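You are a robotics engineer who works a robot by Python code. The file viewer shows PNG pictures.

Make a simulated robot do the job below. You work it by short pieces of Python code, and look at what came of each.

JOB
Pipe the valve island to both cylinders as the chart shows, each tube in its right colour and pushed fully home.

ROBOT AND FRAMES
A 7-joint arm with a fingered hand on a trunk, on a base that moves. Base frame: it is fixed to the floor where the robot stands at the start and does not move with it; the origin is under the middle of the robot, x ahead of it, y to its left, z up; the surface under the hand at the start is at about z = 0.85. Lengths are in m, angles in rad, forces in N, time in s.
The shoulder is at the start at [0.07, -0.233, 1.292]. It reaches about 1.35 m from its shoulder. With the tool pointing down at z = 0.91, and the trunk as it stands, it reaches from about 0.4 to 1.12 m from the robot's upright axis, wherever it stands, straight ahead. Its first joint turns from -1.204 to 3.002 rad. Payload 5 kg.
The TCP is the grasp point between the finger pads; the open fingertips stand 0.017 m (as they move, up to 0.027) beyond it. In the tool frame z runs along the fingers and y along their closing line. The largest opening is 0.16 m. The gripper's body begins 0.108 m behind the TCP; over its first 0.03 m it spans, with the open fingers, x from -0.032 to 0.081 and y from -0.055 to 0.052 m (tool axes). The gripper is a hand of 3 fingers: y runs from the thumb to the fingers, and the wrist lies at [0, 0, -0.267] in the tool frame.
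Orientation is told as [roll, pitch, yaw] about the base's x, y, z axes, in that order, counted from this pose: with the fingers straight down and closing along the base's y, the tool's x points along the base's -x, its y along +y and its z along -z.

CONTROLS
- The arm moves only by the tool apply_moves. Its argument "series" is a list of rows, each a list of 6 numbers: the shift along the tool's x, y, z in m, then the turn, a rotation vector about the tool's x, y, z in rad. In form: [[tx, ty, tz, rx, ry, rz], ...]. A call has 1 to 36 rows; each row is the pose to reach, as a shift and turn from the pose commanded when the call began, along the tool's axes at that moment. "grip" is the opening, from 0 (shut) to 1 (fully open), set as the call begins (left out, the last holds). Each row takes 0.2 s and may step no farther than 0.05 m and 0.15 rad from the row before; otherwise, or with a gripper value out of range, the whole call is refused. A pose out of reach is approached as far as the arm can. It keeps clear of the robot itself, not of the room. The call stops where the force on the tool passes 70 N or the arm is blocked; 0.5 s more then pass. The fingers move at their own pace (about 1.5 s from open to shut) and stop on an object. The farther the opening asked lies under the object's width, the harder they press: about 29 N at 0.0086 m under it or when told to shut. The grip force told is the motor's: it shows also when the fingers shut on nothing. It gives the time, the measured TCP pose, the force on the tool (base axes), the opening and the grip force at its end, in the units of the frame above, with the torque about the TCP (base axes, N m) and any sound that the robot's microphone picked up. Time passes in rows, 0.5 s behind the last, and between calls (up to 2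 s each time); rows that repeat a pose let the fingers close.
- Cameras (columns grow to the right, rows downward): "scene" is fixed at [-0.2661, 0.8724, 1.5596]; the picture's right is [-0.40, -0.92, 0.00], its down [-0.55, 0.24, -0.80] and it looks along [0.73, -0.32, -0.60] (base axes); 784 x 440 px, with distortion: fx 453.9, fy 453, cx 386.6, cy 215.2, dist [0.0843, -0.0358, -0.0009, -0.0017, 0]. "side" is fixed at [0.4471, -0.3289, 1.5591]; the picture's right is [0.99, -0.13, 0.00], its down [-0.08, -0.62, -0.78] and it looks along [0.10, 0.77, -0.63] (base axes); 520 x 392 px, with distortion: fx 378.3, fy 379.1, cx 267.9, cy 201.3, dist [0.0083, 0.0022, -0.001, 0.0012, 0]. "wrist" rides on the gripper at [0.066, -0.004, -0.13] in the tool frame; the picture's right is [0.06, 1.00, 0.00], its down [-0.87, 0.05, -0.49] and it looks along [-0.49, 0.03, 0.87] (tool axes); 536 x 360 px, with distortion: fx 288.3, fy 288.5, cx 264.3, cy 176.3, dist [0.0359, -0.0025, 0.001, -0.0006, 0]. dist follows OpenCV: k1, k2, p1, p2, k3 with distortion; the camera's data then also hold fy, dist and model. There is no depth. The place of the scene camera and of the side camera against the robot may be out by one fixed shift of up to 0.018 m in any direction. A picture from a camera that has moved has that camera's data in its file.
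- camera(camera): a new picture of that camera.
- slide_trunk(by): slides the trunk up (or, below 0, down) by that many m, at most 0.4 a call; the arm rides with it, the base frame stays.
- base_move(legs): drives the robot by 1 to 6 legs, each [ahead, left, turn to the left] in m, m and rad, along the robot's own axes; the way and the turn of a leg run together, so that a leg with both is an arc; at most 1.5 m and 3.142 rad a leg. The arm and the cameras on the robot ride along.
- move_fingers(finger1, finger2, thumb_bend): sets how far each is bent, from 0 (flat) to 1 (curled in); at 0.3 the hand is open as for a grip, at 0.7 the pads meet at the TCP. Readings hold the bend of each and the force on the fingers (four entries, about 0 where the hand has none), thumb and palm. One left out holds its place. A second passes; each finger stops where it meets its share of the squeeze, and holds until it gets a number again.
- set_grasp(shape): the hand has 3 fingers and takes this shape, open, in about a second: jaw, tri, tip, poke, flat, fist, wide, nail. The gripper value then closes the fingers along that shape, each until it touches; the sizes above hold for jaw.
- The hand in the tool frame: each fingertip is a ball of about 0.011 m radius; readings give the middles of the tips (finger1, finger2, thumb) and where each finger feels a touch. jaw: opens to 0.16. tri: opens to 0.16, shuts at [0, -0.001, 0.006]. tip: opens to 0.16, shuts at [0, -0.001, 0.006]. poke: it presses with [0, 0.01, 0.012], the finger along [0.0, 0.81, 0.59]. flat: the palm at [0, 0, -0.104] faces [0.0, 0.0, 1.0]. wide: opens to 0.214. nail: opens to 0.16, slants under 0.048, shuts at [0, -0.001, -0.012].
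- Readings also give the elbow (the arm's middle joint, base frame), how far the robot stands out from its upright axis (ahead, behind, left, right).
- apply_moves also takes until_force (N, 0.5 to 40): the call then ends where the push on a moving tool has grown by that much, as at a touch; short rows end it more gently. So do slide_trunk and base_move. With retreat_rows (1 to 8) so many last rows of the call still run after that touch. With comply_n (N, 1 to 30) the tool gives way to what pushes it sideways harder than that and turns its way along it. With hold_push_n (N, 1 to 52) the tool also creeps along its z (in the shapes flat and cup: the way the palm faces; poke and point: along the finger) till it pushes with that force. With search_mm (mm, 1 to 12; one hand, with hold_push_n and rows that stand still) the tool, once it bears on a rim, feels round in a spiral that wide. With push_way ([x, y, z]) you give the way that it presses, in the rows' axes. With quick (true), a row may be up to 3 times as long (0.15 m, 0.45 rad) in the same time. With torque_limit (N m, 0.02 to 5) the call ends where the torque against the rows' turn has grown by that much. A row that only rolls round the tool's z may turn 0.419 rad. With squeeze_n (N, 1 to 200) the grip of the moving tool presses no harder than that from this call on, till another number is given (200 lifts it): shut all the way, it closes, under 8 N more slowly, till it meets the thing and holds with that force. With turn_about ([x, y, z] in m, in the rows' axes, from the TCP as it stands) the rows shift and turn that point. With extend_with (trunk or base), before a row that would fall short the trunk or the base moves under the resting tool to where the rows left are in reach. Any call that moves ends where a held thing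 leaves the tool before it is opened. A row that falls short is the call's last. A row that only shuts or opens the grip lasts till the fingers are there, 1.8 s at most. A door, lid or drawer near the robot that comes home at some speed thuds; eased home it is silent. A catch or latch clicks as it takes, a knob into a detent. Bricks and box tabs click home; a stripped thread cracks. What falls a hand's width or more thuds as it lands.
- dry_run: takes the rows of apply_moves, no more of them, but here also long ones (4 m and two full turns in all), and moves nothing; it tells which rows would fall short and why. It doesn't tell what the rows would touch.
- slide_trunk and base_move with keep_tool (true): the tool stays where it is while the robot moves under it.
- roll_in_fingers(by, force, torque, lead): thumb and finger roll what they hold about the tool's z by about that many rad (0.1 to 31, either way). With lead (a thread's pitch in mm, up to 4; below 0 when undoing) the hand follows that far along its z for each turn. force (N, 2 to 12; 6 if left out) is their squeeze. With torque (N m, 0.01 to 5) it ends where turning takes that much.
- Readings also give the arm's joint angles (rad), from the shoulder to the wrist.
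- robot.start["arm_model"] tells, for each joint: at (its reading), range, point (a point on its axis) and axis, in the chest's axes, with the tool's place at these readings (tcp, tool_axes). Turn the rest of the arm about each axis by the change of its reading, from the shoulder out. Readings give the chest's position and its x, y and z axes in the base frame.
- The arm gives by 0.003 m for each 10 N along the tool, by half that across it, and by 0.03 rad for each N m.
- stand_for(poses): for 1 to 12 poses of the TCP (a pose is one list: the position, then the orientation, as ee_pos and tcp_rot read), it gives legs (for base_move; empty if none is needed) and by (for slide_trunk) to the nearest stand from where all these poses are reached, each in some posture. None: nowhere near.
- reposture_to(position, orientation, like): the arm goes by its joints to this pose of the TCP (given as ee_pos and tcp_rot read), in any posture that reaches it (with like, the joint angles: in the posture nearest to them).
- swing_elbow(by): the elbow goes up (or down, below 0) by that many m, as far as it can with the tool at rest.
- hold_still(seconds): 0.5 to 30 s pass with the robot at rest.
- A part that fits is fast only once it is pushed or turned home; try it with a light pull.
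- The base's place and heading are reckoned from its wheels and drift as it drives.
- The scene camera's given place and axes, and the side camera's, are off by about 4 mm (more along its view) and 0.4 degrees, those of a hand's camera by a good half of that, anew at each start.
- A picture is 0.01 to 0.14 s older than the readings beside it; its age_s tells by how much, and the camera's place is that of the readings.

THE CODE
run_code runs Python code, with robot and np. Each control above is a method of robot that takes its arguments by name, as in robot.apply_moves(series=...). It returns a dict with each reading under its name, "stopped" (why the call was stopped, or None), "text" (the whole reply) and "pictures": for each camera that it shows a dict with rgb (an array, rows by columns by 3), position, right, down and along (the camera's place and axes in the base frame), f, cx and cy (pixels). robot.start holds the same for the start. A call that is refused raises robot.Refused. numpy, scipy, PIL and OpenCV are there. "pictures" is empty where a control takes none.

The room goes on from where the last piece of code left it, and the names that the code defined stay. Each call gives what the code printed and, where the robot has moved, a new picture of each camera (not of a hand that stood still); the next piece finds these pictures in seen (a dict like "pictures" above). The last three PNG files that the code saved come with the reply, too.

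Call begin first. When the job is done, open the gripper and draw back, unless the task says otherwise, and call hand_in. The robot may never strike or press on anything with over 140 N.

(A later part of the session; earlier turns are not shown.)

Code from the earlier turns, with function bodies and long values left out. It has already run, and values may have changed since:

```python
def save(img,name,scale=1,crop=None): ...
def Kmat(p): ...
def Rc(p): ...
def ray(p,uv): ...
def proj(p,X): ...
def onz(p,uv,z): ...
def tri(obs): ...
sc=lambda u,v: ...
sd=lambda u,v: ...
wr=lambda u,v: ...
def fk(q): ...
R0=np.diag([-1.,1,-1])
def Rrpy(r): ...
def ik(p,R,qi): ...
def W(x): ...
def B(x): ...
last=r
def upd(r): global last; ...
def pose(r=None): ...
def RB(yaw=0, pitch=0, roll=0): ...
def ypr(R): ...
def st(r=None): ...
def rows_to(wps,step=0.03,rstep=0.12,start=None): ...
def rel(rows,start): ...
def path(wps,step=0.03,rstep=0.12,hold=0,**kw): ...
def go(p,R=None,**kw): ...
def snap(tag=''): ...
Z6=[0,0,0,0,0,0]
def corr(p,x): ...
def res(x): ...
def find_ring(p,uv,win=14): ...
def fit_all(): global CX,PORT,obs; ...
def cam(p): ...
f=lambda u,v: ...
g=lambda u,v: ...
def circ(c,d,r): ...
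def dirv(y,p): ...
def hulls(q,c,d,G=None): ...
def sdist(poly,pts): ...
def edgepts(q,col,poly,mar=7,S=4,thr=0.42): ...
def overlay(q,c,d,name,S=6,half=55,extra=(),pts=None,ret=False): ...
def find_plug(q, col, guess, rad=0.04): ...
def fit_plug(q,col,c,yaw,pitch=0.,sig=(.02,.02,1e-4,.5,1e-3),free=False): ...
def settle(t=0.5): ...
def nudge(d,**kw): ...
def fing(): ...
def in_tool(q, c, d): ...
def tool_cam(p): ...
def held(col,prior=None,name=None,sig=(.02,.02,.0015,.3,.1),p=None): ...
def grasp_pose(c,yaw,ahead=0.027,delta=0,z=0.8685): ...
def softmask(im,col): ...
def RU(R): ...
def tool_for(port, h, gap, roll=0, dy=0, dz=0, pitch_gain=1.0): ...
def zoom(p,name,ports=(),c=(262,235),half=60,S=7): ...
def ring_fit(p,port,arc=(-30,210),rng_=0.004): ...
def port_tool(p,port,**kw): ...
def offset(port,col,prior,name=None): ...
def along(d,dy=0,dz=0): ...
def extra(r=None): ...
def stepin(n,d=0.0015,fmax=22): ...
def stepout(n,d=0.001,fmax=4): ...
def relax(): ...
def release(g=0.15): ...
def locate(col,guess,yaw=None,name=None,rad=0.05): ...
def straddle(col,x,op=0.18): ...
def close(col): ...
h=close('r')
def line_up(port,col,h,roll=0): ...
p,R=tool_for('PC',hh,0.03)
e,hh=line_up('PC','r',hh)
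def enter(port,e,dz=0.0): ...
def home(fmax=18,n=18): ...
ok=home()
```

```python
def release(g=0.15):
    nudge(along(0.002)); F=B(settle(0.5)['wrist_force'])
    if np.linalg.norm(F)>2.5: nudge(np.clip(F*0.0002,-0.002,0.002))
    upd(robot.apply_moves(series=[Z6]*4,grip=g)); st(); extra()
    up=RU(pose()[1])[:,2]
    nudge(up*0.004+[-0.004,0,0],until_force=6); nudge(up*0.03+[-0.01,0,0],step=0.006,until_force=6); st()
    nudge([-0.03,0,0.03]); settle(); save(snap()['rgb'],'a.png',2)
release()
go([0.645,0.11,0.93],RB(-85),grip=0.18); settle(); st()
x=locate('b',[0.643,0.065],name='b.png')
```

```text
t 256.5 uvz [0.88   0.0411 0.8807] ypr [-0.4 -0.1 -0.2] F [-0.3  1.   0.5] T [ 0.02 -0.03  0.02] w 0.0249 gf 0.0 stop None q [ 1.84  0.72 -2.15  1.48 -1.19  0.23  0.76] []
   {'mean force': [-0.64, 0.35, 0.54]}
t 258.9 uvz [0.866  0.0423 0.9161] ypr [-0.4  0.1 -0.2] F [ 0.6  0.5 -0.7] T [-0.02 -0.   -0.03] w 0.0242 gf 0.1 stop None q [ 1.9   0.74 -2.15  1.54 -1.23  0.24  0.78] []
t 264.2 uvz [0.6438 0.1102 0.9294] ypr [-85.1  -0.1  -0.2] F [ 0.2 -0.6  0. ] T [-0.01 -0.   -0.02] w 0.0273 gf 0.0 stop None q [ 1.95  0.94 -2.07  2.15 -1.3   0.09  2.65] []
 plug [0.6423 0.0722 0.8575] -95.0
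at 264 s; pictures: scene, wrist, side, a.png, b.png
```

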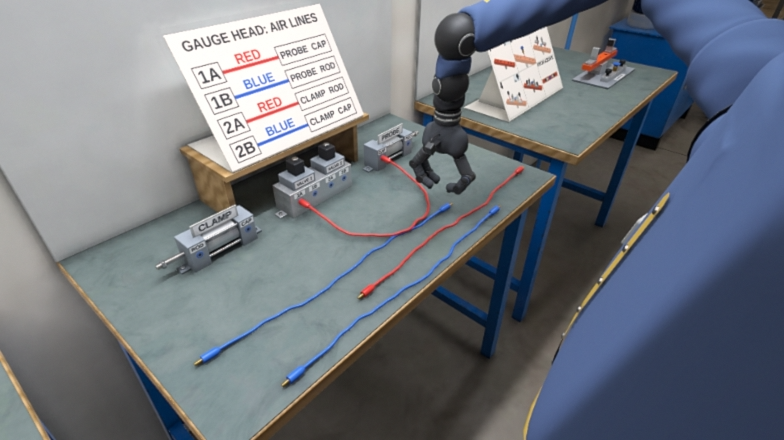

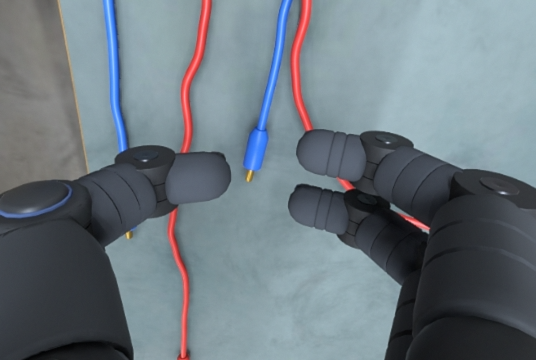

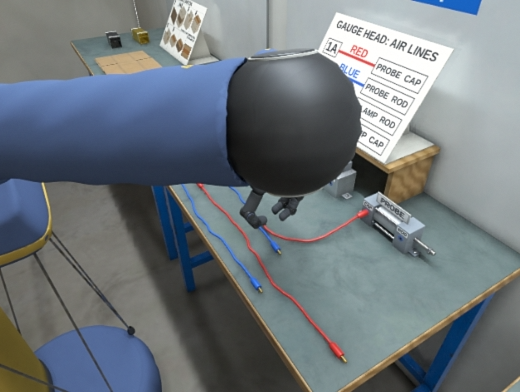

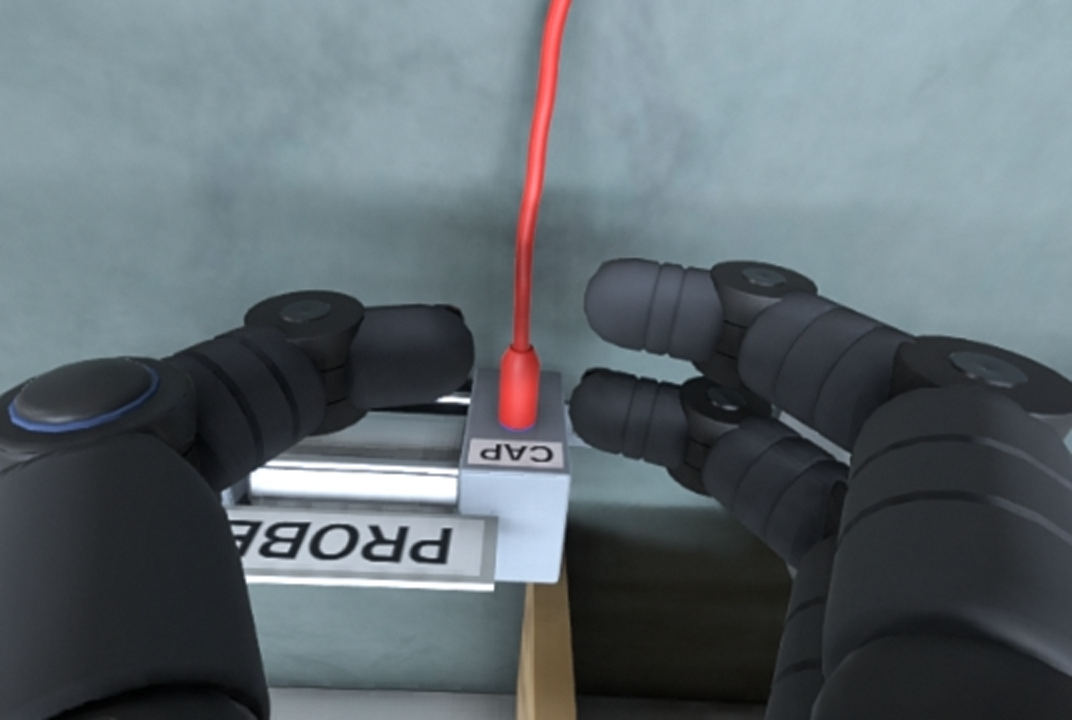

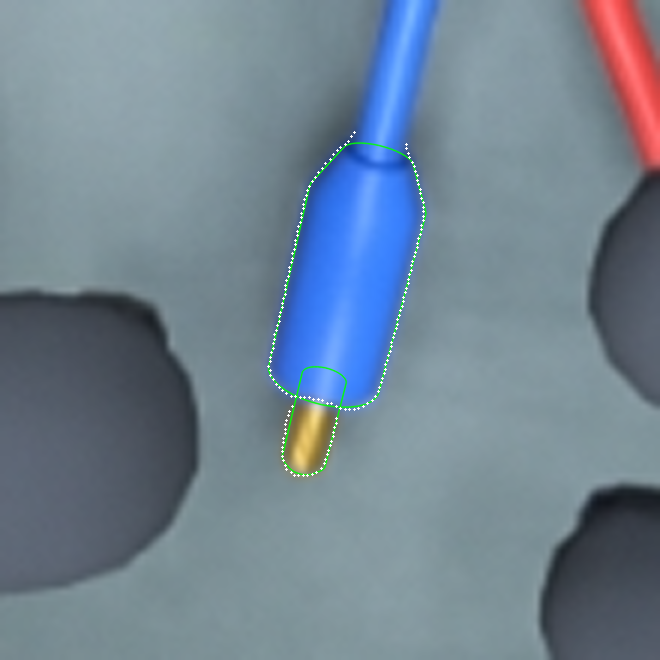

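```python
x=straddle('b',x,op=0.135)
```

```text
plug [0.6409 0.0706 0.8575] -94.9
 in tool [ 25.7  -2.7 -12.1] 0.1
t 270.2 uvz [0.6429 0.0966 0.8515] ypr [-94.9   0.1   0.1] F [-1.1 -0.5  0.4] T [ 0.01 -0.04  0.01] w 0.0209 gf 0.1 stop stopped in row 7: the force on the tool changed by as much as was asked; the commanded pose now lies on the row's line, as far along as the tool got q [ 1.82  0.94 -2.09  2.11 -1.22 -0.04  2.78] []
 bend [0.7, 0.7, 0.56] ff [0.0, 0.0, 0.0, 0.0, 0.0, 0.0] tips [[0.0155, 0.021, -0.0121], [-0.015, 0.0211, -0.0121], [-0.0001, -0.0222, -0.0123]] touch None
at 270 s; pictures: scene, wrist, side, a.png
```

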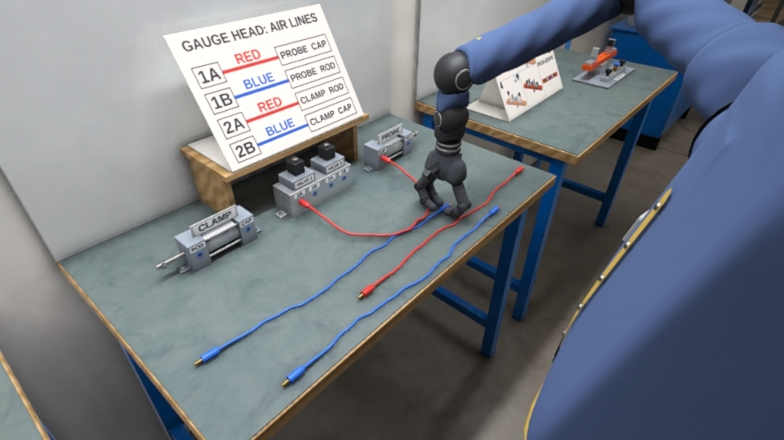

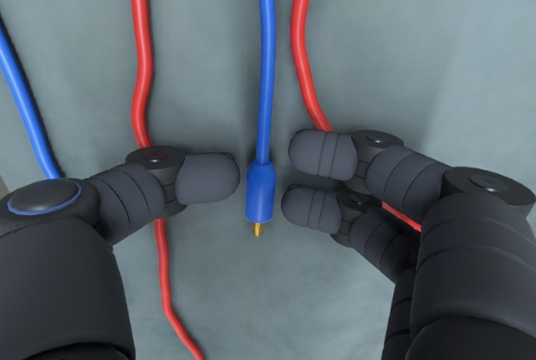

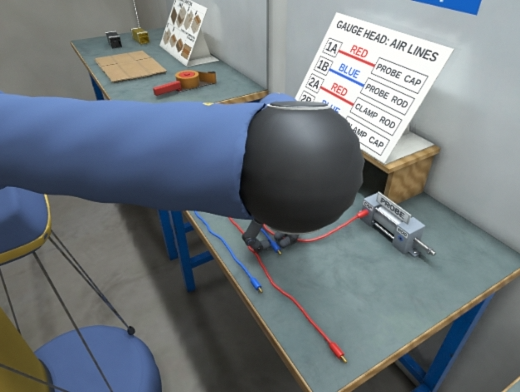

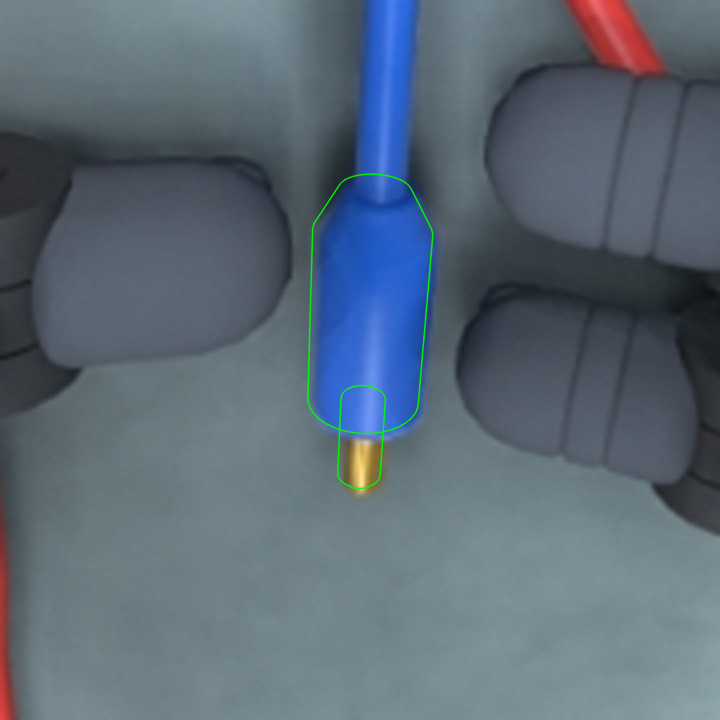

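```python
upd(robot.apply_moves(series=[Z6]*5,hold_push_n=3)); st(); fing()
if pose()[0][2]<0.8508: h=close('b')
```

```text
t 271.6 uvz [0.6428 0.0971 0.8507] ypr [-94.9  -0.2   0.2] F [ 0.5 -0.6  2.8] T [ 0.06 -0.1  -0.03] w 0.021 gf 0.0 stop None q [ 1.82  0.95 -2.09  2.11 -1.22 -0.05  2.77] []
 bend [0.7, 0.7, 0.56] ff [0.1, 0.0, 0.0, 0.1, 0.0, 0.0] tips [[0.0155, 0.021, -0.0121], [-0.015, 0.0211, -0.0121], [-0.0001, -0.0222, -0.0123]] touch None
t 275.1 uvz [0.6443 0.0972 0.8531] ypr [-95.1  -0.2   0.2] F [ 0.7 -0.6  3.2] T [-0.   -0.08 -0.06] w 0.0049 gf 8.5 stop None q [ 1.82  0.95 -2.09  2.11 -1.22 -0.04  2.77] []
 bend [0.74, 0.73, 0.59] ff [0.1, 3.5, 0.0, 0.1, 6.6, 0.1] tips [[0.0152, 0.0101, -0.0116], [-0.0149, 0.0142, -0.0112], [0.0, -0.016, -0.0136]] touch [None, [-0.0146, 0.0058, -0.0077], [-0.0008, -0.0071, -0.0092]]
 z 0.0044000000000000705
 held face [24.3 -2.1  8.5] yaw,pitch [-4.2  0. ] tip [38.2 -3.1  8.5]
t 278.6 uvz [0.6424 0.0979 0.86  ] ypr [-94.9  -0.1   0.2] F [ 0.6  1.4 -1. ] T [-0.01 -0.04 -0.03] w 0.0023 gf 17.8 stop None q [ 1.83  0.95 -2.08  2.11 -1.24 -0.03  2.78] []
 bend [0.75, 0.73, 0.6] ff [0.3, 9.4, 0.0, 0.0, 16.8, 0.0] tips [[0.0148, 0.0077, -0.0118], [-0.0146, 0.0125, -0.0121], [-0.0001, -0.0156, -0.0137]] touch [None, [-0.0139, 0.0063, -0.0075], [-0.0027, -0.0059, -0.007]]
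 held face [23.7 -1.7  8.5] yaw,pitch [-4.1 -0.7] tip [37.7 -2.7  8.3]
at 279 s; pictures: scene, wrist, side, b.png
```

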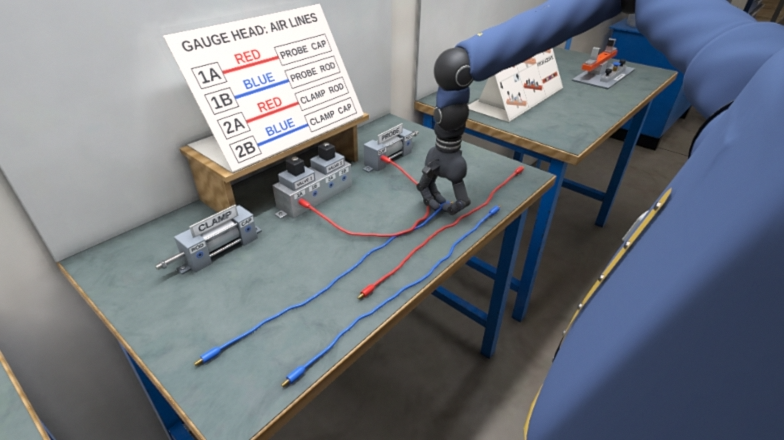

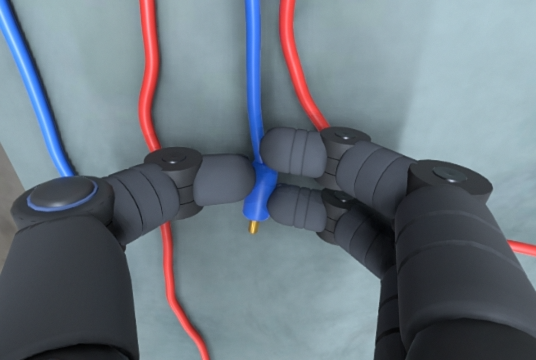

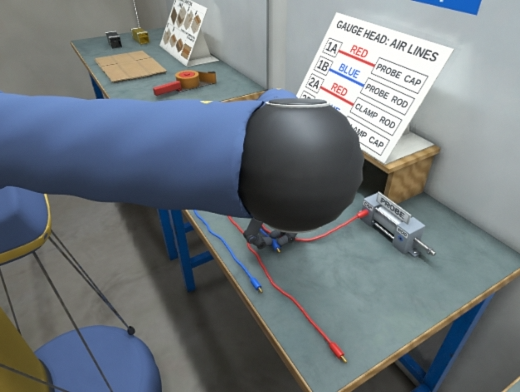

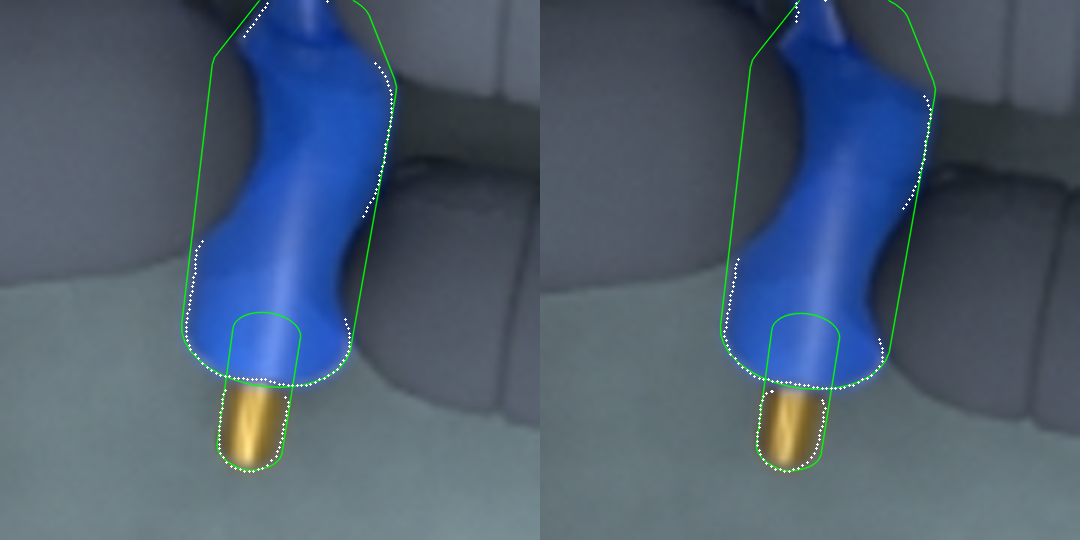

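```python
path([([0.645,0.07,0.875],RB(-90)),([0.69,-0.075,0.875],RB(-72)),([0.69,-0.08,0.862],RB(-72))],step=0.012); settle(); st(); fing()
def put_down():
    nudge([0,0,-0.014],step=0.002,until_force=2.5); st()
    upd(robot.apply_moves(series=[Z6]*3,grip=0.18)); nudge([0,0,0.04],step=0.01); settle(); st()
put_down()
x=locate('b',[0.70,-0.11],rad=0.08); x=straddle('b',x)
```

```text
t 283.2 uvz [ 0.6911 -0.0813  0.8613] ypr [-71.9  -0.    0.1] F [0.3 0.4 0.6] T [ 0.02  0.   -0.02] w 0.0021 gf 18.5 stop None q [ 1.88  1.13 -2.14  1.87 -1.26  0.03  1.96] []
 bend [0.75, 0.73, 0.6] ff [0.3, 9.2, 0.0, 0.0, 17.0, 0.0] tips [[0.0148, 0.0077, -0.0118], [-0.0146, 0.0125, -0.0121], [-0.0001, -0.0156, -0.0137]] touch [[0.0053, 0.0046, -0.0089], [-0.0141, 0.0059, -0.0082], [-0.0036, -0.0071, -0.0069]]
t 285.5 uvz [ 0.6914 -0.0801  0.8505] ypr [-71.9  -0.    0.1] F [0.1 0.9 0.3] T [-0.02  0.02  0.04] w 0.0023 gf 18.4 stop stopped in row 8: the force on the tool changed by as much as was asked; the commanded pose now lies on the row's line, as far along as the tool got q [ 1.88  1.12 -2.17  1.87 -1.23  0.03  1.96] []
t 288.8 uvz [ 0.6895 -0.0798  0.8907] ypr [-71.7  -0.    0.1] F [-0.5  0.   0.4] T [-0.01  0.02  0.  ] w 0.0284 gf 0.0 stop None q [ 1.93  1.14 -2.13  1.89 -1.3   0.06  1.97] []
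 plug [ 0.699  -0.1065  0.8575] -72.1
 plug [ 0.6976 -0.1073  0.8576] -72.1
 in tool [ 25.1  -0.2 -11.4] 0.1
t 294.2 uvz [ 0.6906 -0.0804  0.8494] ypr [-72.2  -0.1   0.1] F [ 0.6 -0.5  0. ] T [ 0.02 -0.01  0.02] w 0.0289 gf 0.2 stop stopped in row 7: the force on the tool changed by as much as was asked; the commanded pose now lies on the row's line, as far along as the tool got q [ 1.86  1.13 -2.15  1.87 -1.24  0.02  1.96] []
 bend [0.68, 0.68, 0.53] ff [0.7, 0.6, 0.1, 0.0, 0.0, 0.0] tips [[0.0152, 0.0259, -0.0129], [-0.0154, 0.0251, -0.012], [0.0002, -0.0266, -0.0133]] touch [[0.0124, 0.0186, -0.0012], [-0.0172, 0.0184, -0.0007], None]
at 294 s; pictures: scene, wrist, side, a.png
```

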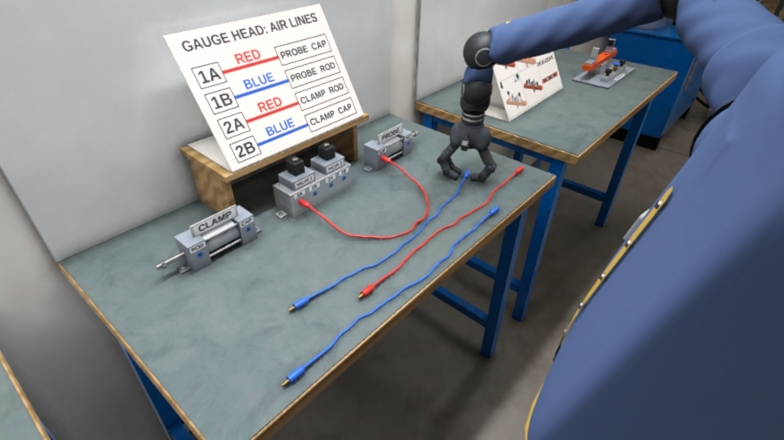

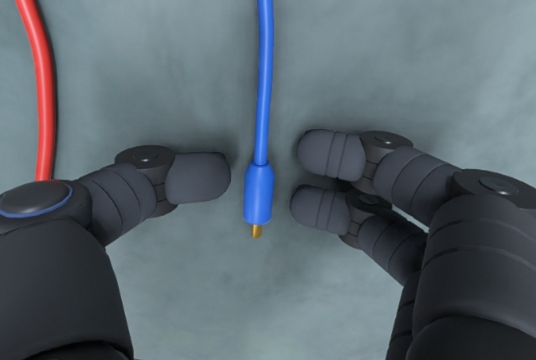

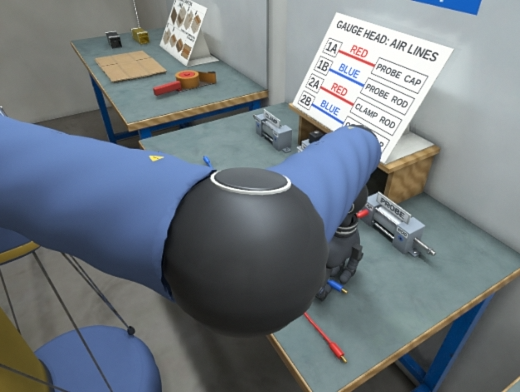

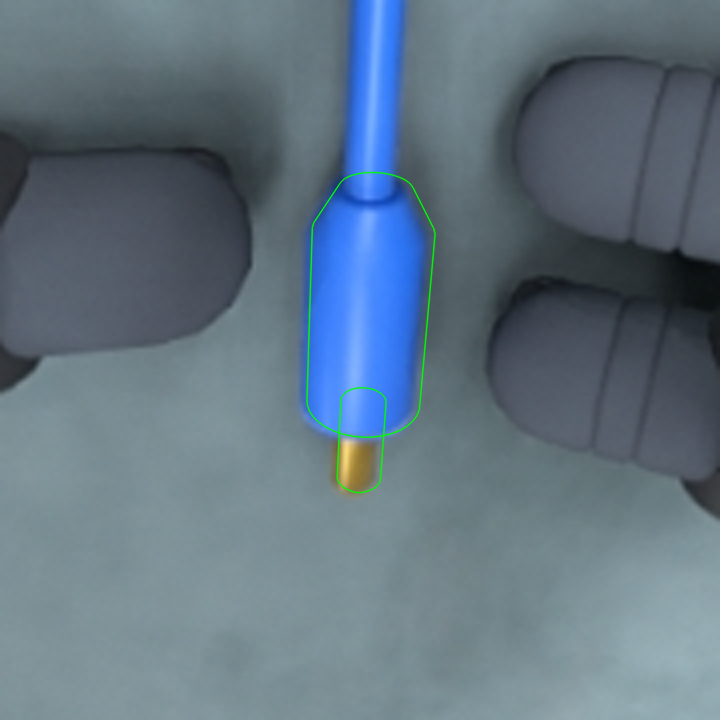

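```python
h=close('b')
hh=h.copy(); hh[4]=0
if last['finger forces'][0]>1 and abs(h[3])<0.08:
    p,R=tool_for('PR',hh,0.03)
    path([([0.70,-0.10,0.91],RB(-60)),([0.77,-0.11,0.92],RB(-25)),(p+[-0.02,0,0.02],R),(p,R)],step=0.015); settle(); st(); fing()
    e,hh=line_up('PR','b',hh)
```

```text
t 298.4 uvz [ 0.691  -0.0818  0.8482] ypr [-72.2  -0.1   0. ] F [-1.3  1.3  2.4] T [ 0.01  0.02 -0.03] w 0.006 gf 8.5 stop None q [ 1.86  1.13 -2.14  1.86 -1.24  0.02  1.96] []
 bend [0.75, 0.73, 0.57] ff [1.8, 4.2, 0.0, 0.0, 8.5, 0.0] tips [[0.0146, 0.0076, -0.0118], [-0.015, 0.014, -0.0112], [0.0002, -0.0183, -0.0132]] touch [[0.0128, 0.0057, -0.0042], [-0.0141, 0.0071, -0.0109], [-0.0004, -0.0095, -0.0114]]
 z 0.009300000000000086
 held face [26.6 -0.9  8.5] yaw,pitch [2.3 0. ] tip [40.5 -0.4  8.5]
t 303.5 uvz [ 0.6915 -0.0818  0.8574] ypr [-72.3  -0.1   0. ] F [-0.1  0.4 -0.8] T [ 0.03 -0.01 -0.04] w 0.0033 gf 18.0 stop None q [ 1.87  1.13 -2.14  1.87 -1.25  0.03  1.96] []
 bend [0.76, 0.73, 0.59] ff [1.8, 7.8, 0.0, 0.0, 16.0, 0.1] tips [[0.0151, 0.0061, -0.0121], [-0.015, 0.014, -0.0112], [0.0005, -0.0164, -0.0138]] touch [[0.007, 0.0047, -0.0107], [-0.0151, 0.006, -0.0103], [0.0001, -0.008, -0.0115]]
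 held face [26.1 -1.1  8.5] yaw,pitch [-0.7 -0.8] tip [40.1 -1.2  8.3]
t 307.7 uvz [ 0.8337 -0.0782  0.8812] ypr [ 0.3 -0.1  0. ] F [-0.7  0.6  0.7] T [ 0.04  0.01 -0.04] w 0.0036 gf 18.3 stop None q [ 1.89  0.89 -2.21  1.53 -1.19  0.21  0.61] []
 bend [0.76, 0.73, 0.59] ff [1.8, 7.7, 0.0, 0.0, 16.0, 0.0] tips [[0.0151, 0.0068, -0.0105], [-0.015, 0.014, -0.0112], [0.0005, -0.0164, -0.0138]] touch [[0.0069, 0.0041, -0.0114], [-0.0155, 0.0059, -0.0111], [-0.0002, -0.0074, -0.0115]]
 held face [25.3 -1.4  8.5] yaw,pitch [0.4 0. ] tip [39.3 -1.3  8.5]
t 309.2 uvz [ 0.8456 -0.0782  0.8841] ypr [-1.  -0.  -0.1] F [-0.4  0.3  0.8] T [ 0.   -0.01 -0.05] w 0.0036 gf 18.0 stop None q [ 1.88  0.87 -2.2   1.49 -1.2   0.22  0.62] []
 held face [25.5 -1.5  8.5] yaw,pitch [0.7 0. ] tip [39.5 -1.3  8.5]
 port - tip (mm) [19.7  0.1 -2.2] ring [254.2 257.7] 71
t 310.8 uvz [ 0.8578 -0.0767  0.8813] ypr [-1.  -0.  -0.1] F [-1.  -0.2  0.4] T [-0.03 -0.01 -0.03] w 0.0036 gf 18.3 stop None q [ 1.87  0.85 -2.19  1.45 -1.2   0.23  0.6 ] []
 bend [0.76, 0.73, 0.59] ff [1.7, 7.7, 0.0, 0.0, 15.8, 0.1] tips [[0.0151, 0.0068, -0.0105], [-0.015, 0.014, -0.0112], [0.0005, -0.0164, -0.0138]] touch [[0.0071, 0.0045, -0.0111], [-0.016, 0.0065, -0.0112], [0.0003, -0.0074, -0.0113]]
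 held face [25.3 -1.4  8.5] yaw,pitch [1.6 0. ] tip [39.3 -1.   8.5]
 port - tip (mm) [ 6.1 -0.3  0.6] ring [254.7 243.3] 63
at 311 s; pictures: scene, wrist, side, b.png, a.png
```

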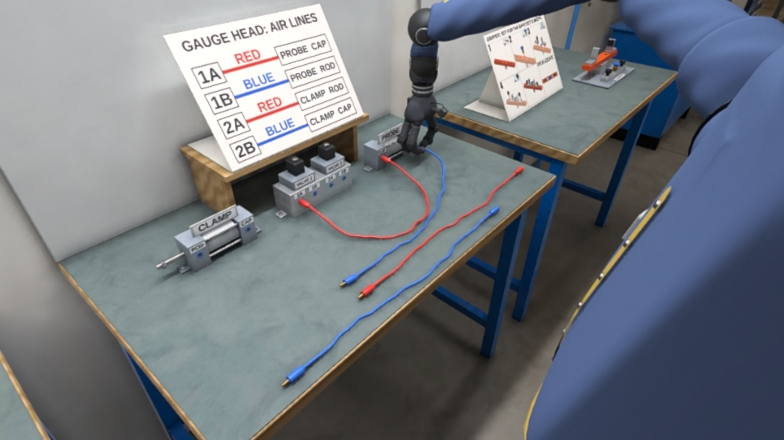

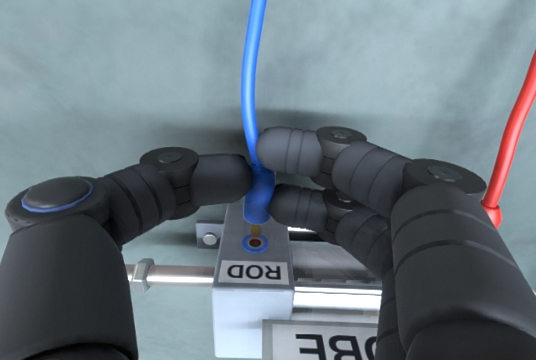

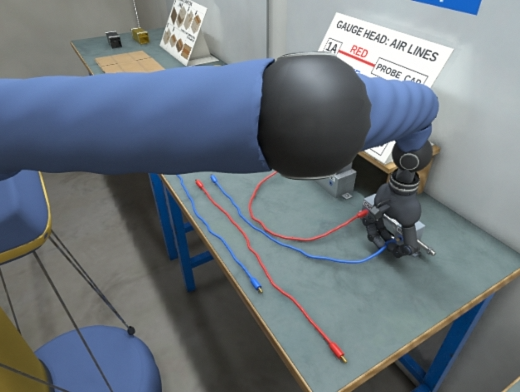

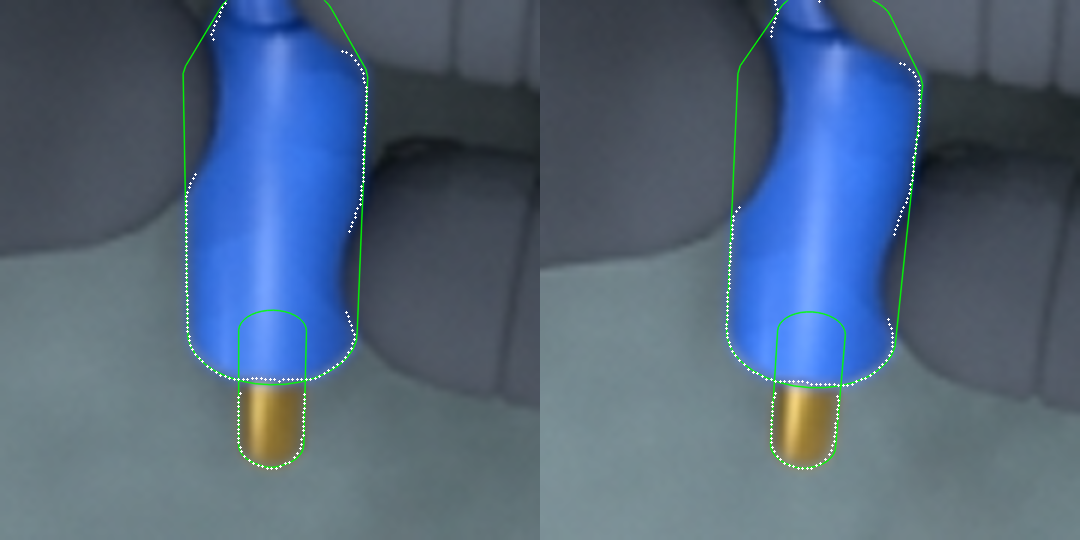

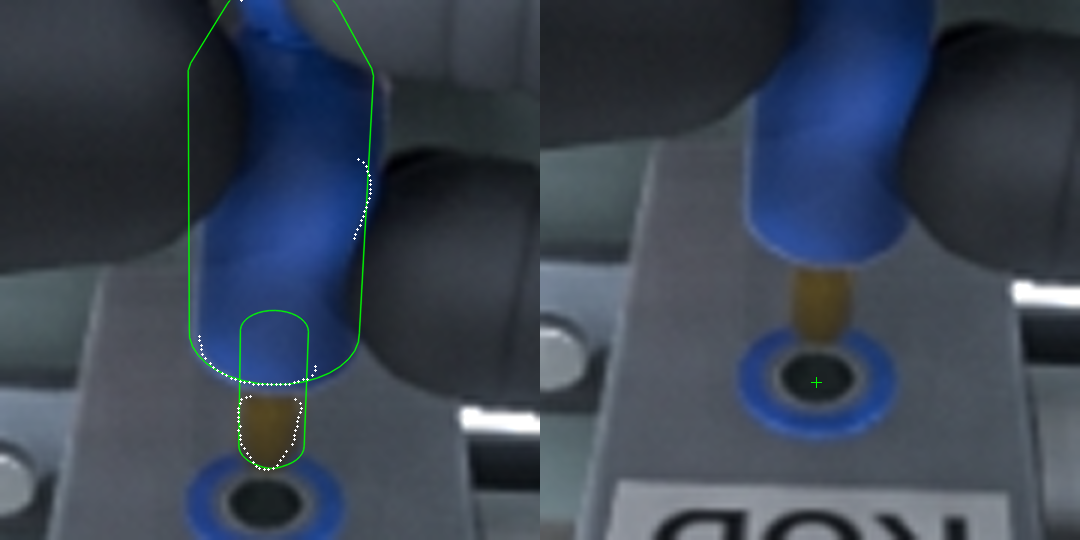

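```python
e[1]=0; enter('PR',e,0.0);
```

```text
t 313.9 uvz [ 0.8674 -0.0767  0.8822] ypr [-1.  -0.  -0.1] F [ 0.1 -0.  -1.1] T [ 0.   -0.01 -0.01] w 0.003 gf 18.0 stop None q [ 1.86  0.84 -2.19  1.43 -1.2   0.24  0.59] []
 depth about 3.4 mm
at 314 s; pictures: scene, wrist, side, a.png
```

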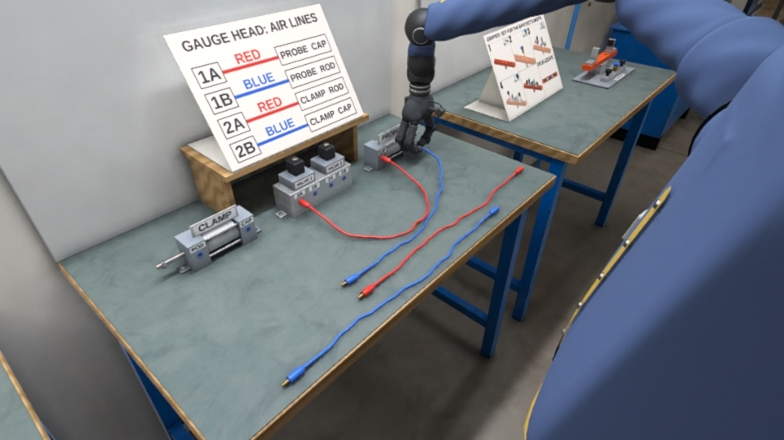

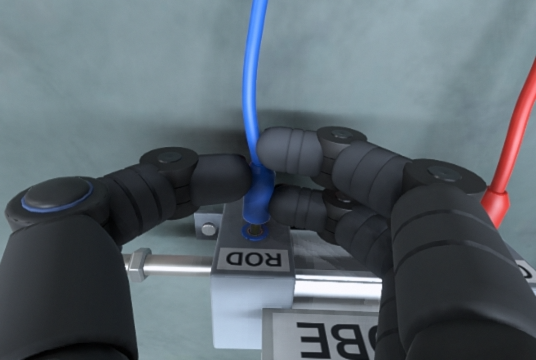

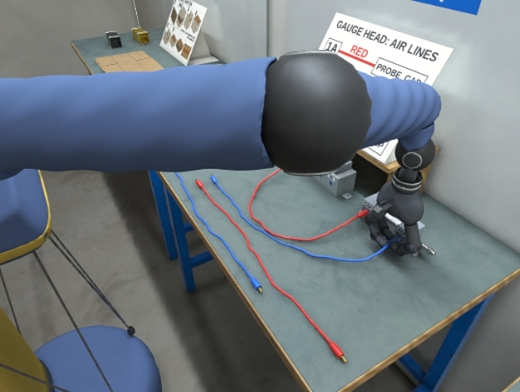

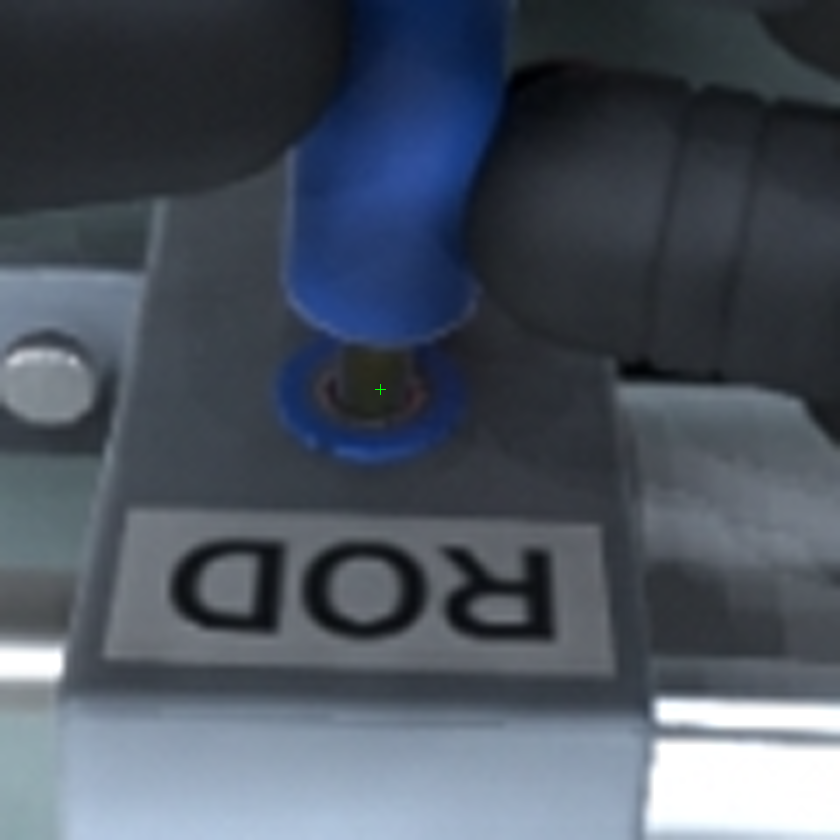

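```python
ok=home(); print(ok)
```

```text
[ 0.868  -0.0776  0.8815] [-2.5 -0.8 -0.2] [1.8, 7.2, 0.0, 0.0, 16.9, 0.1] 
[ 0.869  -0.0772  0.8822] [-4.2  0.  -0.1] [2.0, 7.4, 0.1, 0.0, 16.7, 0.1] 
[ 0.8718 -0.0775  0.8813] [-3.1  0.3  0.3] [1.8, 7.1, 0.0, 0.0, 16.8, 0.1] 
[ 0.8727 -0.077   0.8812] [-4.4 -0.1  0.1] [2.1, 7.5, 0.1, 0.0, 16.6, 0.1] 
[ 0.8742 -0.0776  0.8814] [-6.  -0.4  0.6] [2.4, 8.1, 0.0, 0.1, 16.7, 0.0] 
[ 0.8732 -0.0774  0.8825] [-9.1  1.3  0.7] [2.9, 8.5, 0.0, 0.0, 16.6, 0.1] 
[ 0.8742 -0.0773  0.8807] [-10.9   0.8   1. ] [3.2, 8.5, 0.0, 0.1, 16.8, 0.1] 
[ 0.8766 -0.0769  0.8817] [-9.   1.6  1. ] [2.8, 8.4, 0.1, 0.1, 17.0, 0.1] snap
[ 0.879  -0.0773  0.8821] [-9.5  1.8  1.4] [2.9, 9.4, 0.0, 0.0, 16.6, 0.0] 
[ 0.8794 -0.0779  0.8815] [-11.4   1.    1.7] [3.2, 10.4, 0.1, 0.1, 17.0, 0.0] 
[ 0.8795 -0.0777  0.8814] [-15.3   0.5   2.4] [3.9, 10.5, 0.0, 0.0, 18.1, 0.1] 
[ 0.8797 -0.0778  0.8814] [-20.5  -0.    3.4] [5.1, 11.1, 0.1, 0.1, 18.6, 0.1] 
[ 0.8794 -0.0778  0.8816] [-10.2   0.4   2.3] 
[ 0.8793 -0.0777  0.8816] [-7.3 -1.1  1.7] 
[ 0.8792 -0.0777  0.8817] [-5.3 -0.5  1.5] 
[ 0.8791 -0.0775  0.8818] [-2.9 -1.9  0.6] 
[ 0.8781 -0.0772  0.8818] [ 0.5 -0.8  0.2] 
[ 0.8779 -0.077   0.8815] [ 5.2 -1.5  0.9] 
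True
at 329 s; pictures: scene, wrist, side, a.png
```

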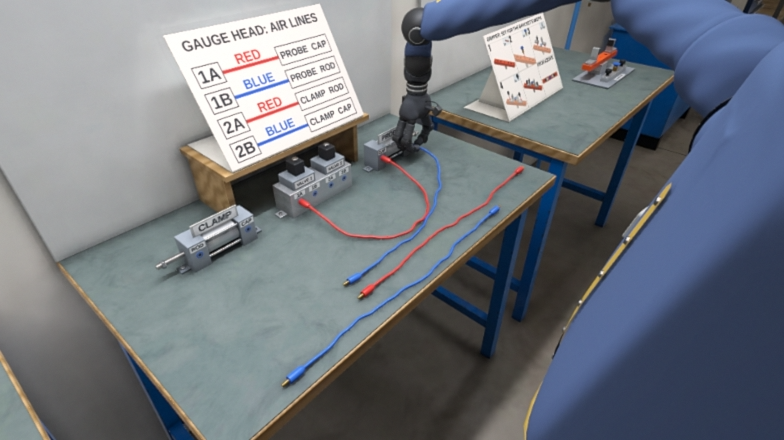

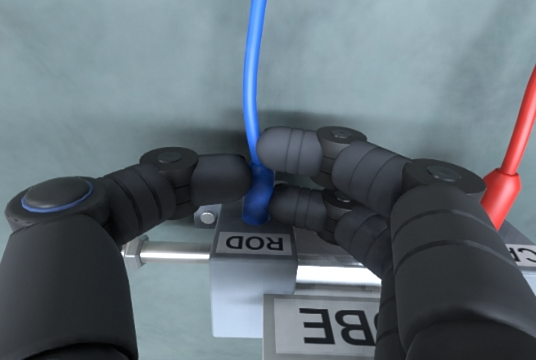

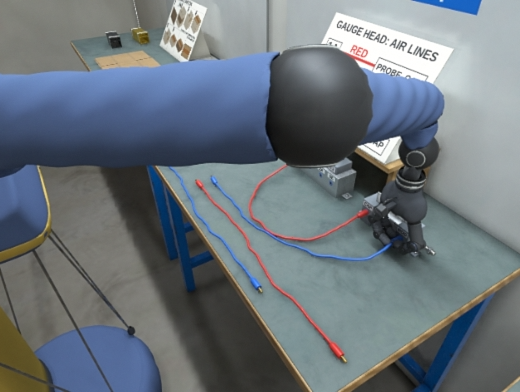

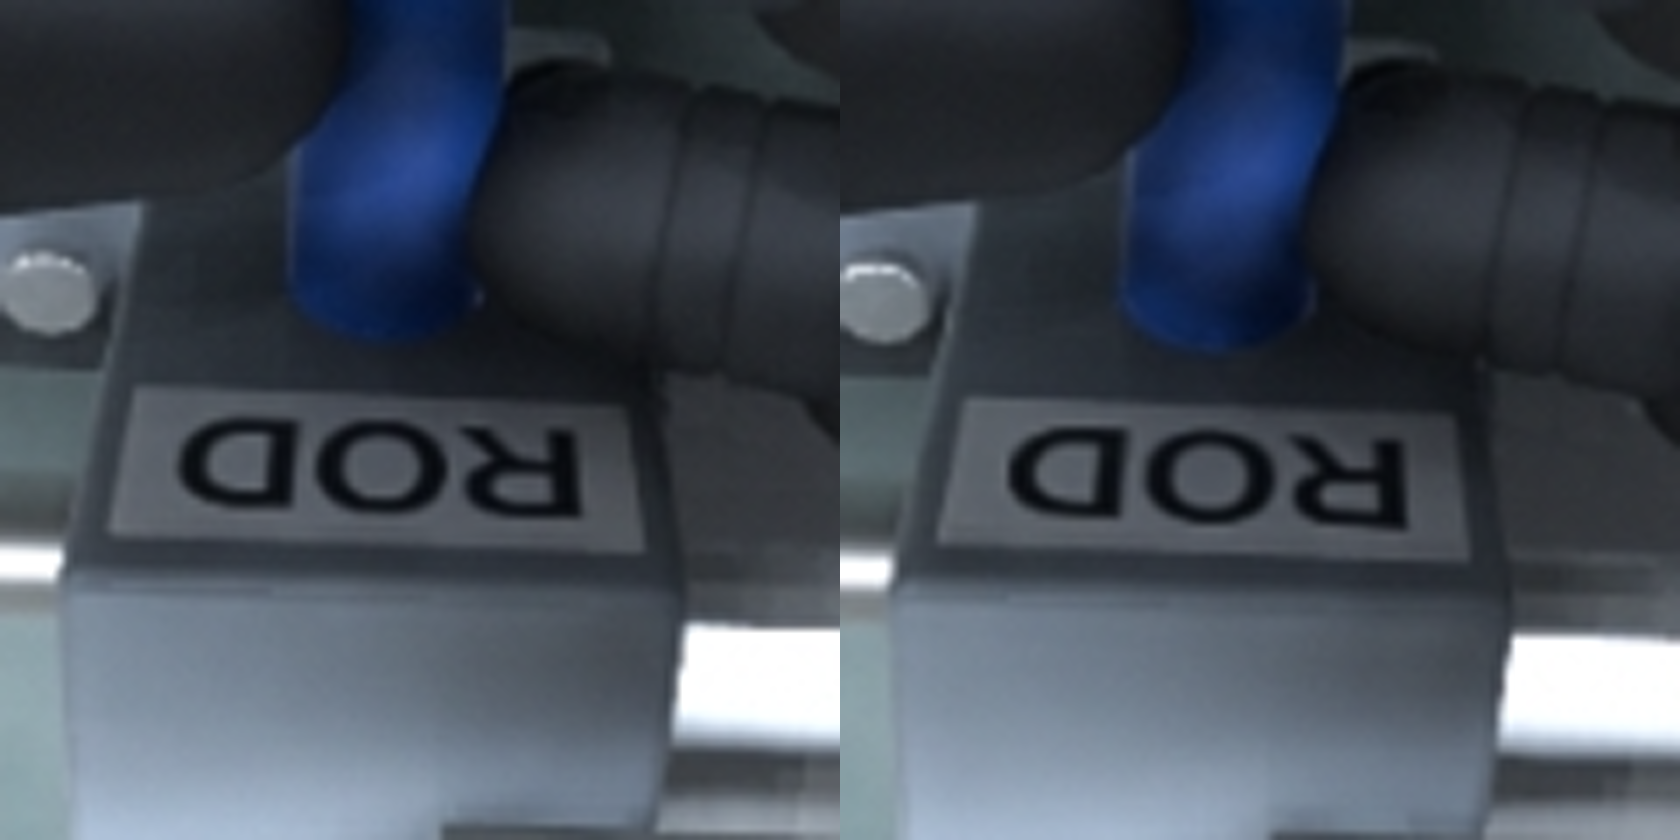

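```python
release()
gs=B(onz(seen['scene'],(342,286),0.8575)); print(gs)
path([([0.70,0.2,0.98],RB(45)),([0.635,0.43,0.93],RB(88))],grip=0.18); settle(); st()
x=locate('b',[0.635,0.465],name='b.png',rad=0.03)
```

```text
t 331.0 uvz [ 0.8786 -0.0774  0.8812] ypr [-0.9 -0.  -0.1] F [-0.7  1.3  0. ] T [ 0.02  0.   -0.01] w 0.0252 gf 0.1 stop None q [ 1.85  0.82 -2.2   1.39 -1.19  0.25  0.58] []
   {'mean force': [-0.28, -0.35, 0.52]}
t 333.5 uvz [ 0.8644 -0.0778  0.9159] ypr [-0.9 -0.  -0.1] F [ 0.1 -0.2  0.8] T [-0.02  0.01 -0.04] w 0.0252 gf 0.1 stop None q [ 1.9   0.85 -2.18  1.44 -1.24  0.25  0.59] []
[0.6467 0.4592 0.8575]
t 341.1 uvz [0.6363 0.4307 0.9259] ypr [87.6  0.1 -0.1] F [0.5 1.2 0.6] T [0.   0.   0.01] w 0.0273 gf 0.1 stop None q [ 1.91  0.33 -2.01  2.07 -1.14  0.13  0.17] []
 plug [0.631  0.4457 0.8575] 82.4
at 341 s; pictures: scene, wrist, side, a.png, b.png
```

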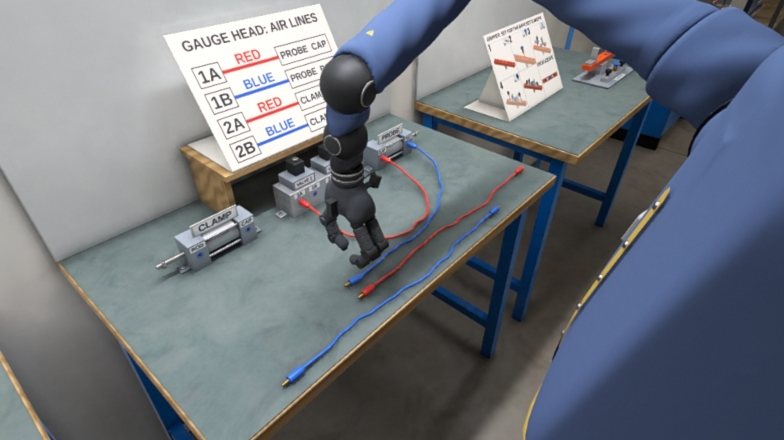

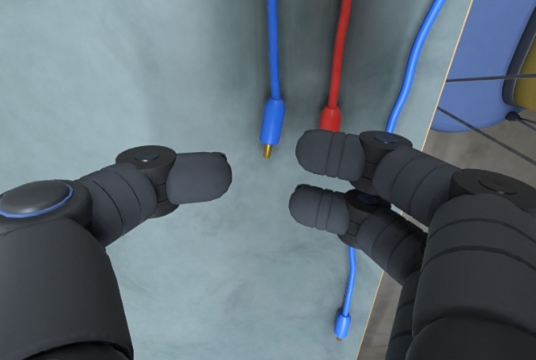

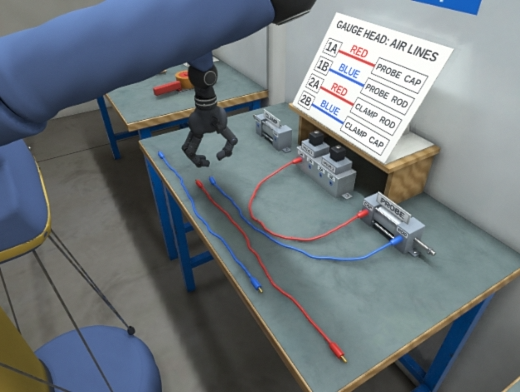

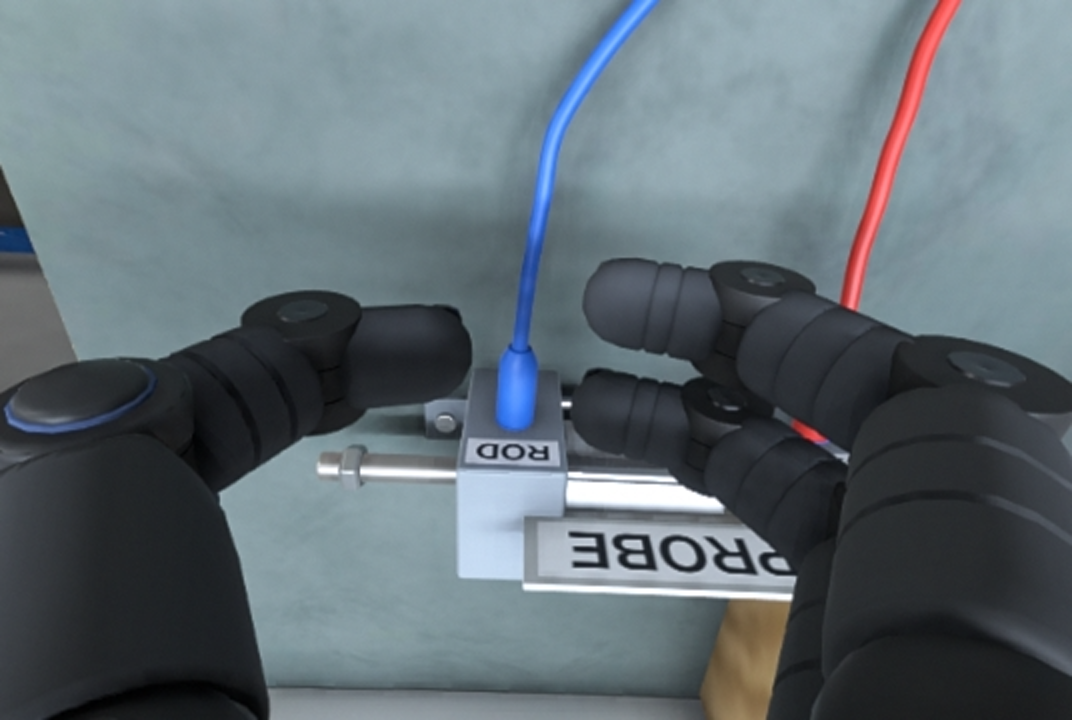

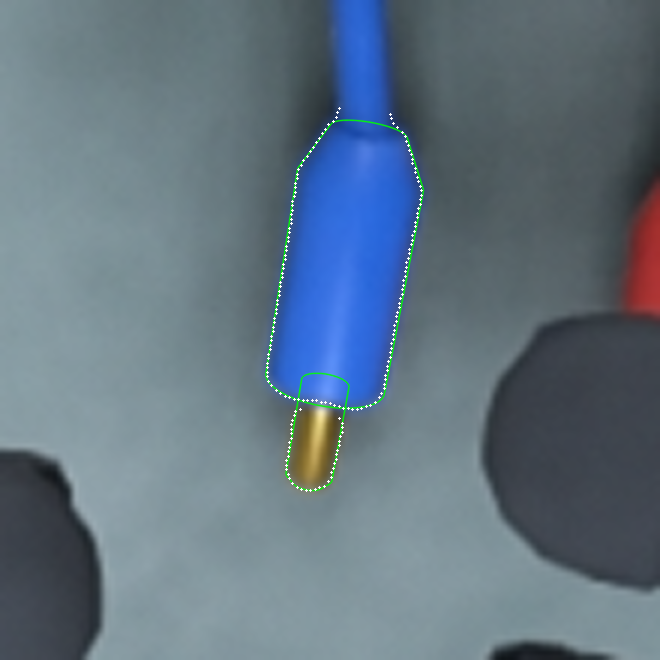

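```python
def to_shape(sh,g):
    upd(robot.set_grasp(shape=sh)); upd(robot.apply_moves(series=[Z6],grip=g)); settle()
def jaw_pick(col,x,ahead=0.019,op=0.135):
    p,R=grasp_pose(x[:3],x[3],ahead,z=0.895); go(p,R,step=0.02); settle()
    q=cam(snap()); x,e=fit_plug(q,col,x[:3],x[3]); c,d=in_tool(q,x[:3],dirv(*x[3:])); c=R0@c; d=R0@d; print(c,d)
    nudge(RU(pose()[1])@[c[0]-ahead,c[1]-0.015*d[1]+0.0007,0]+[0,0,-0.012],step=0.005,until_force=3)
    if not last['stopped']: nudge([0,0,-0.018],step=0.002,until_force=2.5)
    st(); fing(); save(snap()['rgb'],'a.png',2)
    upd(robot.apply_moves(series=[Z6]*8,grip=0.0,squeeze_n=6)); settle(); st(); fing()
    nudge([0,0,0.012],step=0.004); settle(); st(); fing()
nudge([0,0,0.02]); to_shape('jaw',0.135); jaw_pick('b',x)
```

```text
[ 0.0184 -0.001  -0.0383] [ 1.     -0.0057  0.0001]
t 351.8 uvz [0.629  0.4282 0.8688] ypr [82.6  0.1  0.1] F [0.8 0.2 0.6] T [-0.01 -0.   -0.01] w 0.0216 gf 0.0 stop stopped in row 9: the force on the tool changed by as much as was asked; the commanded pose now lies on the row's line, as far along as the tool got q [ 1.83  0.32 -2.06  2.06 -1.11  0.04  0.24] []
 bend [0.65, 0.65, 0.65] ff [0.1, 0.1, 0.0, 0.0, 1.0, 0.0] tips [[0.0149, 0.0205, 0.0062], [-0.0155, 0.0214, 0.0057], [0.0001, -0.0229, 0.0044]] touch [None, None, [-0.0001, -0.0262, 0.0193]]
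t 354.5 uvz [0.6278 0.4285 0.8688] ypr [82.7  0.1  0.2] F [0.7 0.3 1.1] T [-0.01 -0.03  0.01] w 0.0077 gf 6.0 stop None q [ 1.83  0.32 -2.06  2.06 -1.11  0.04  0.24] []
 bend [0.69, 0.68, 0.68] ff [2.4, 3.4, 0.0, 0.1, 5.6, 0.0] tips [[0.0141, 0.0128, 0.0061], [-0.0143, 0.0151, 0.0062], [-0.0002, -0.0166, 0.0048]] touch [[0.0104, 0.0062, 0.0093], [-0.0153, 0.0073, 0.0102], [-0.0006, -0.0075, 0.0088]]
t 356.1 uvz [0.6283 0.4284 0.8816] ypr [82.7  0.1  0.2] F [0.  0.8 0.2] T [-0.01  0.02  0.  ] w 0.0077 gf 5.9 stop None q [ 1.85  0.32 -2.04  2.06 -1.12  0.05  0.25] []
 bend [0.69, 0.68, 0.68] ff [2.2, 3.0, 0.1, 0.0, 5.3, 0.1] tips [[0.0141, 0.0128, 0.0061], [-0.0143, 0.0151, 0.0062], [-0.0002, -0.0166, 0.0048]] touch [[0.0102, 0.006, 0.0087], [-0.0151, 0.0072, 0.0087], [-0.0002, -0.0064, 0.0087]]
at 356 s; pictures: scene, wrist, side, a.png
```

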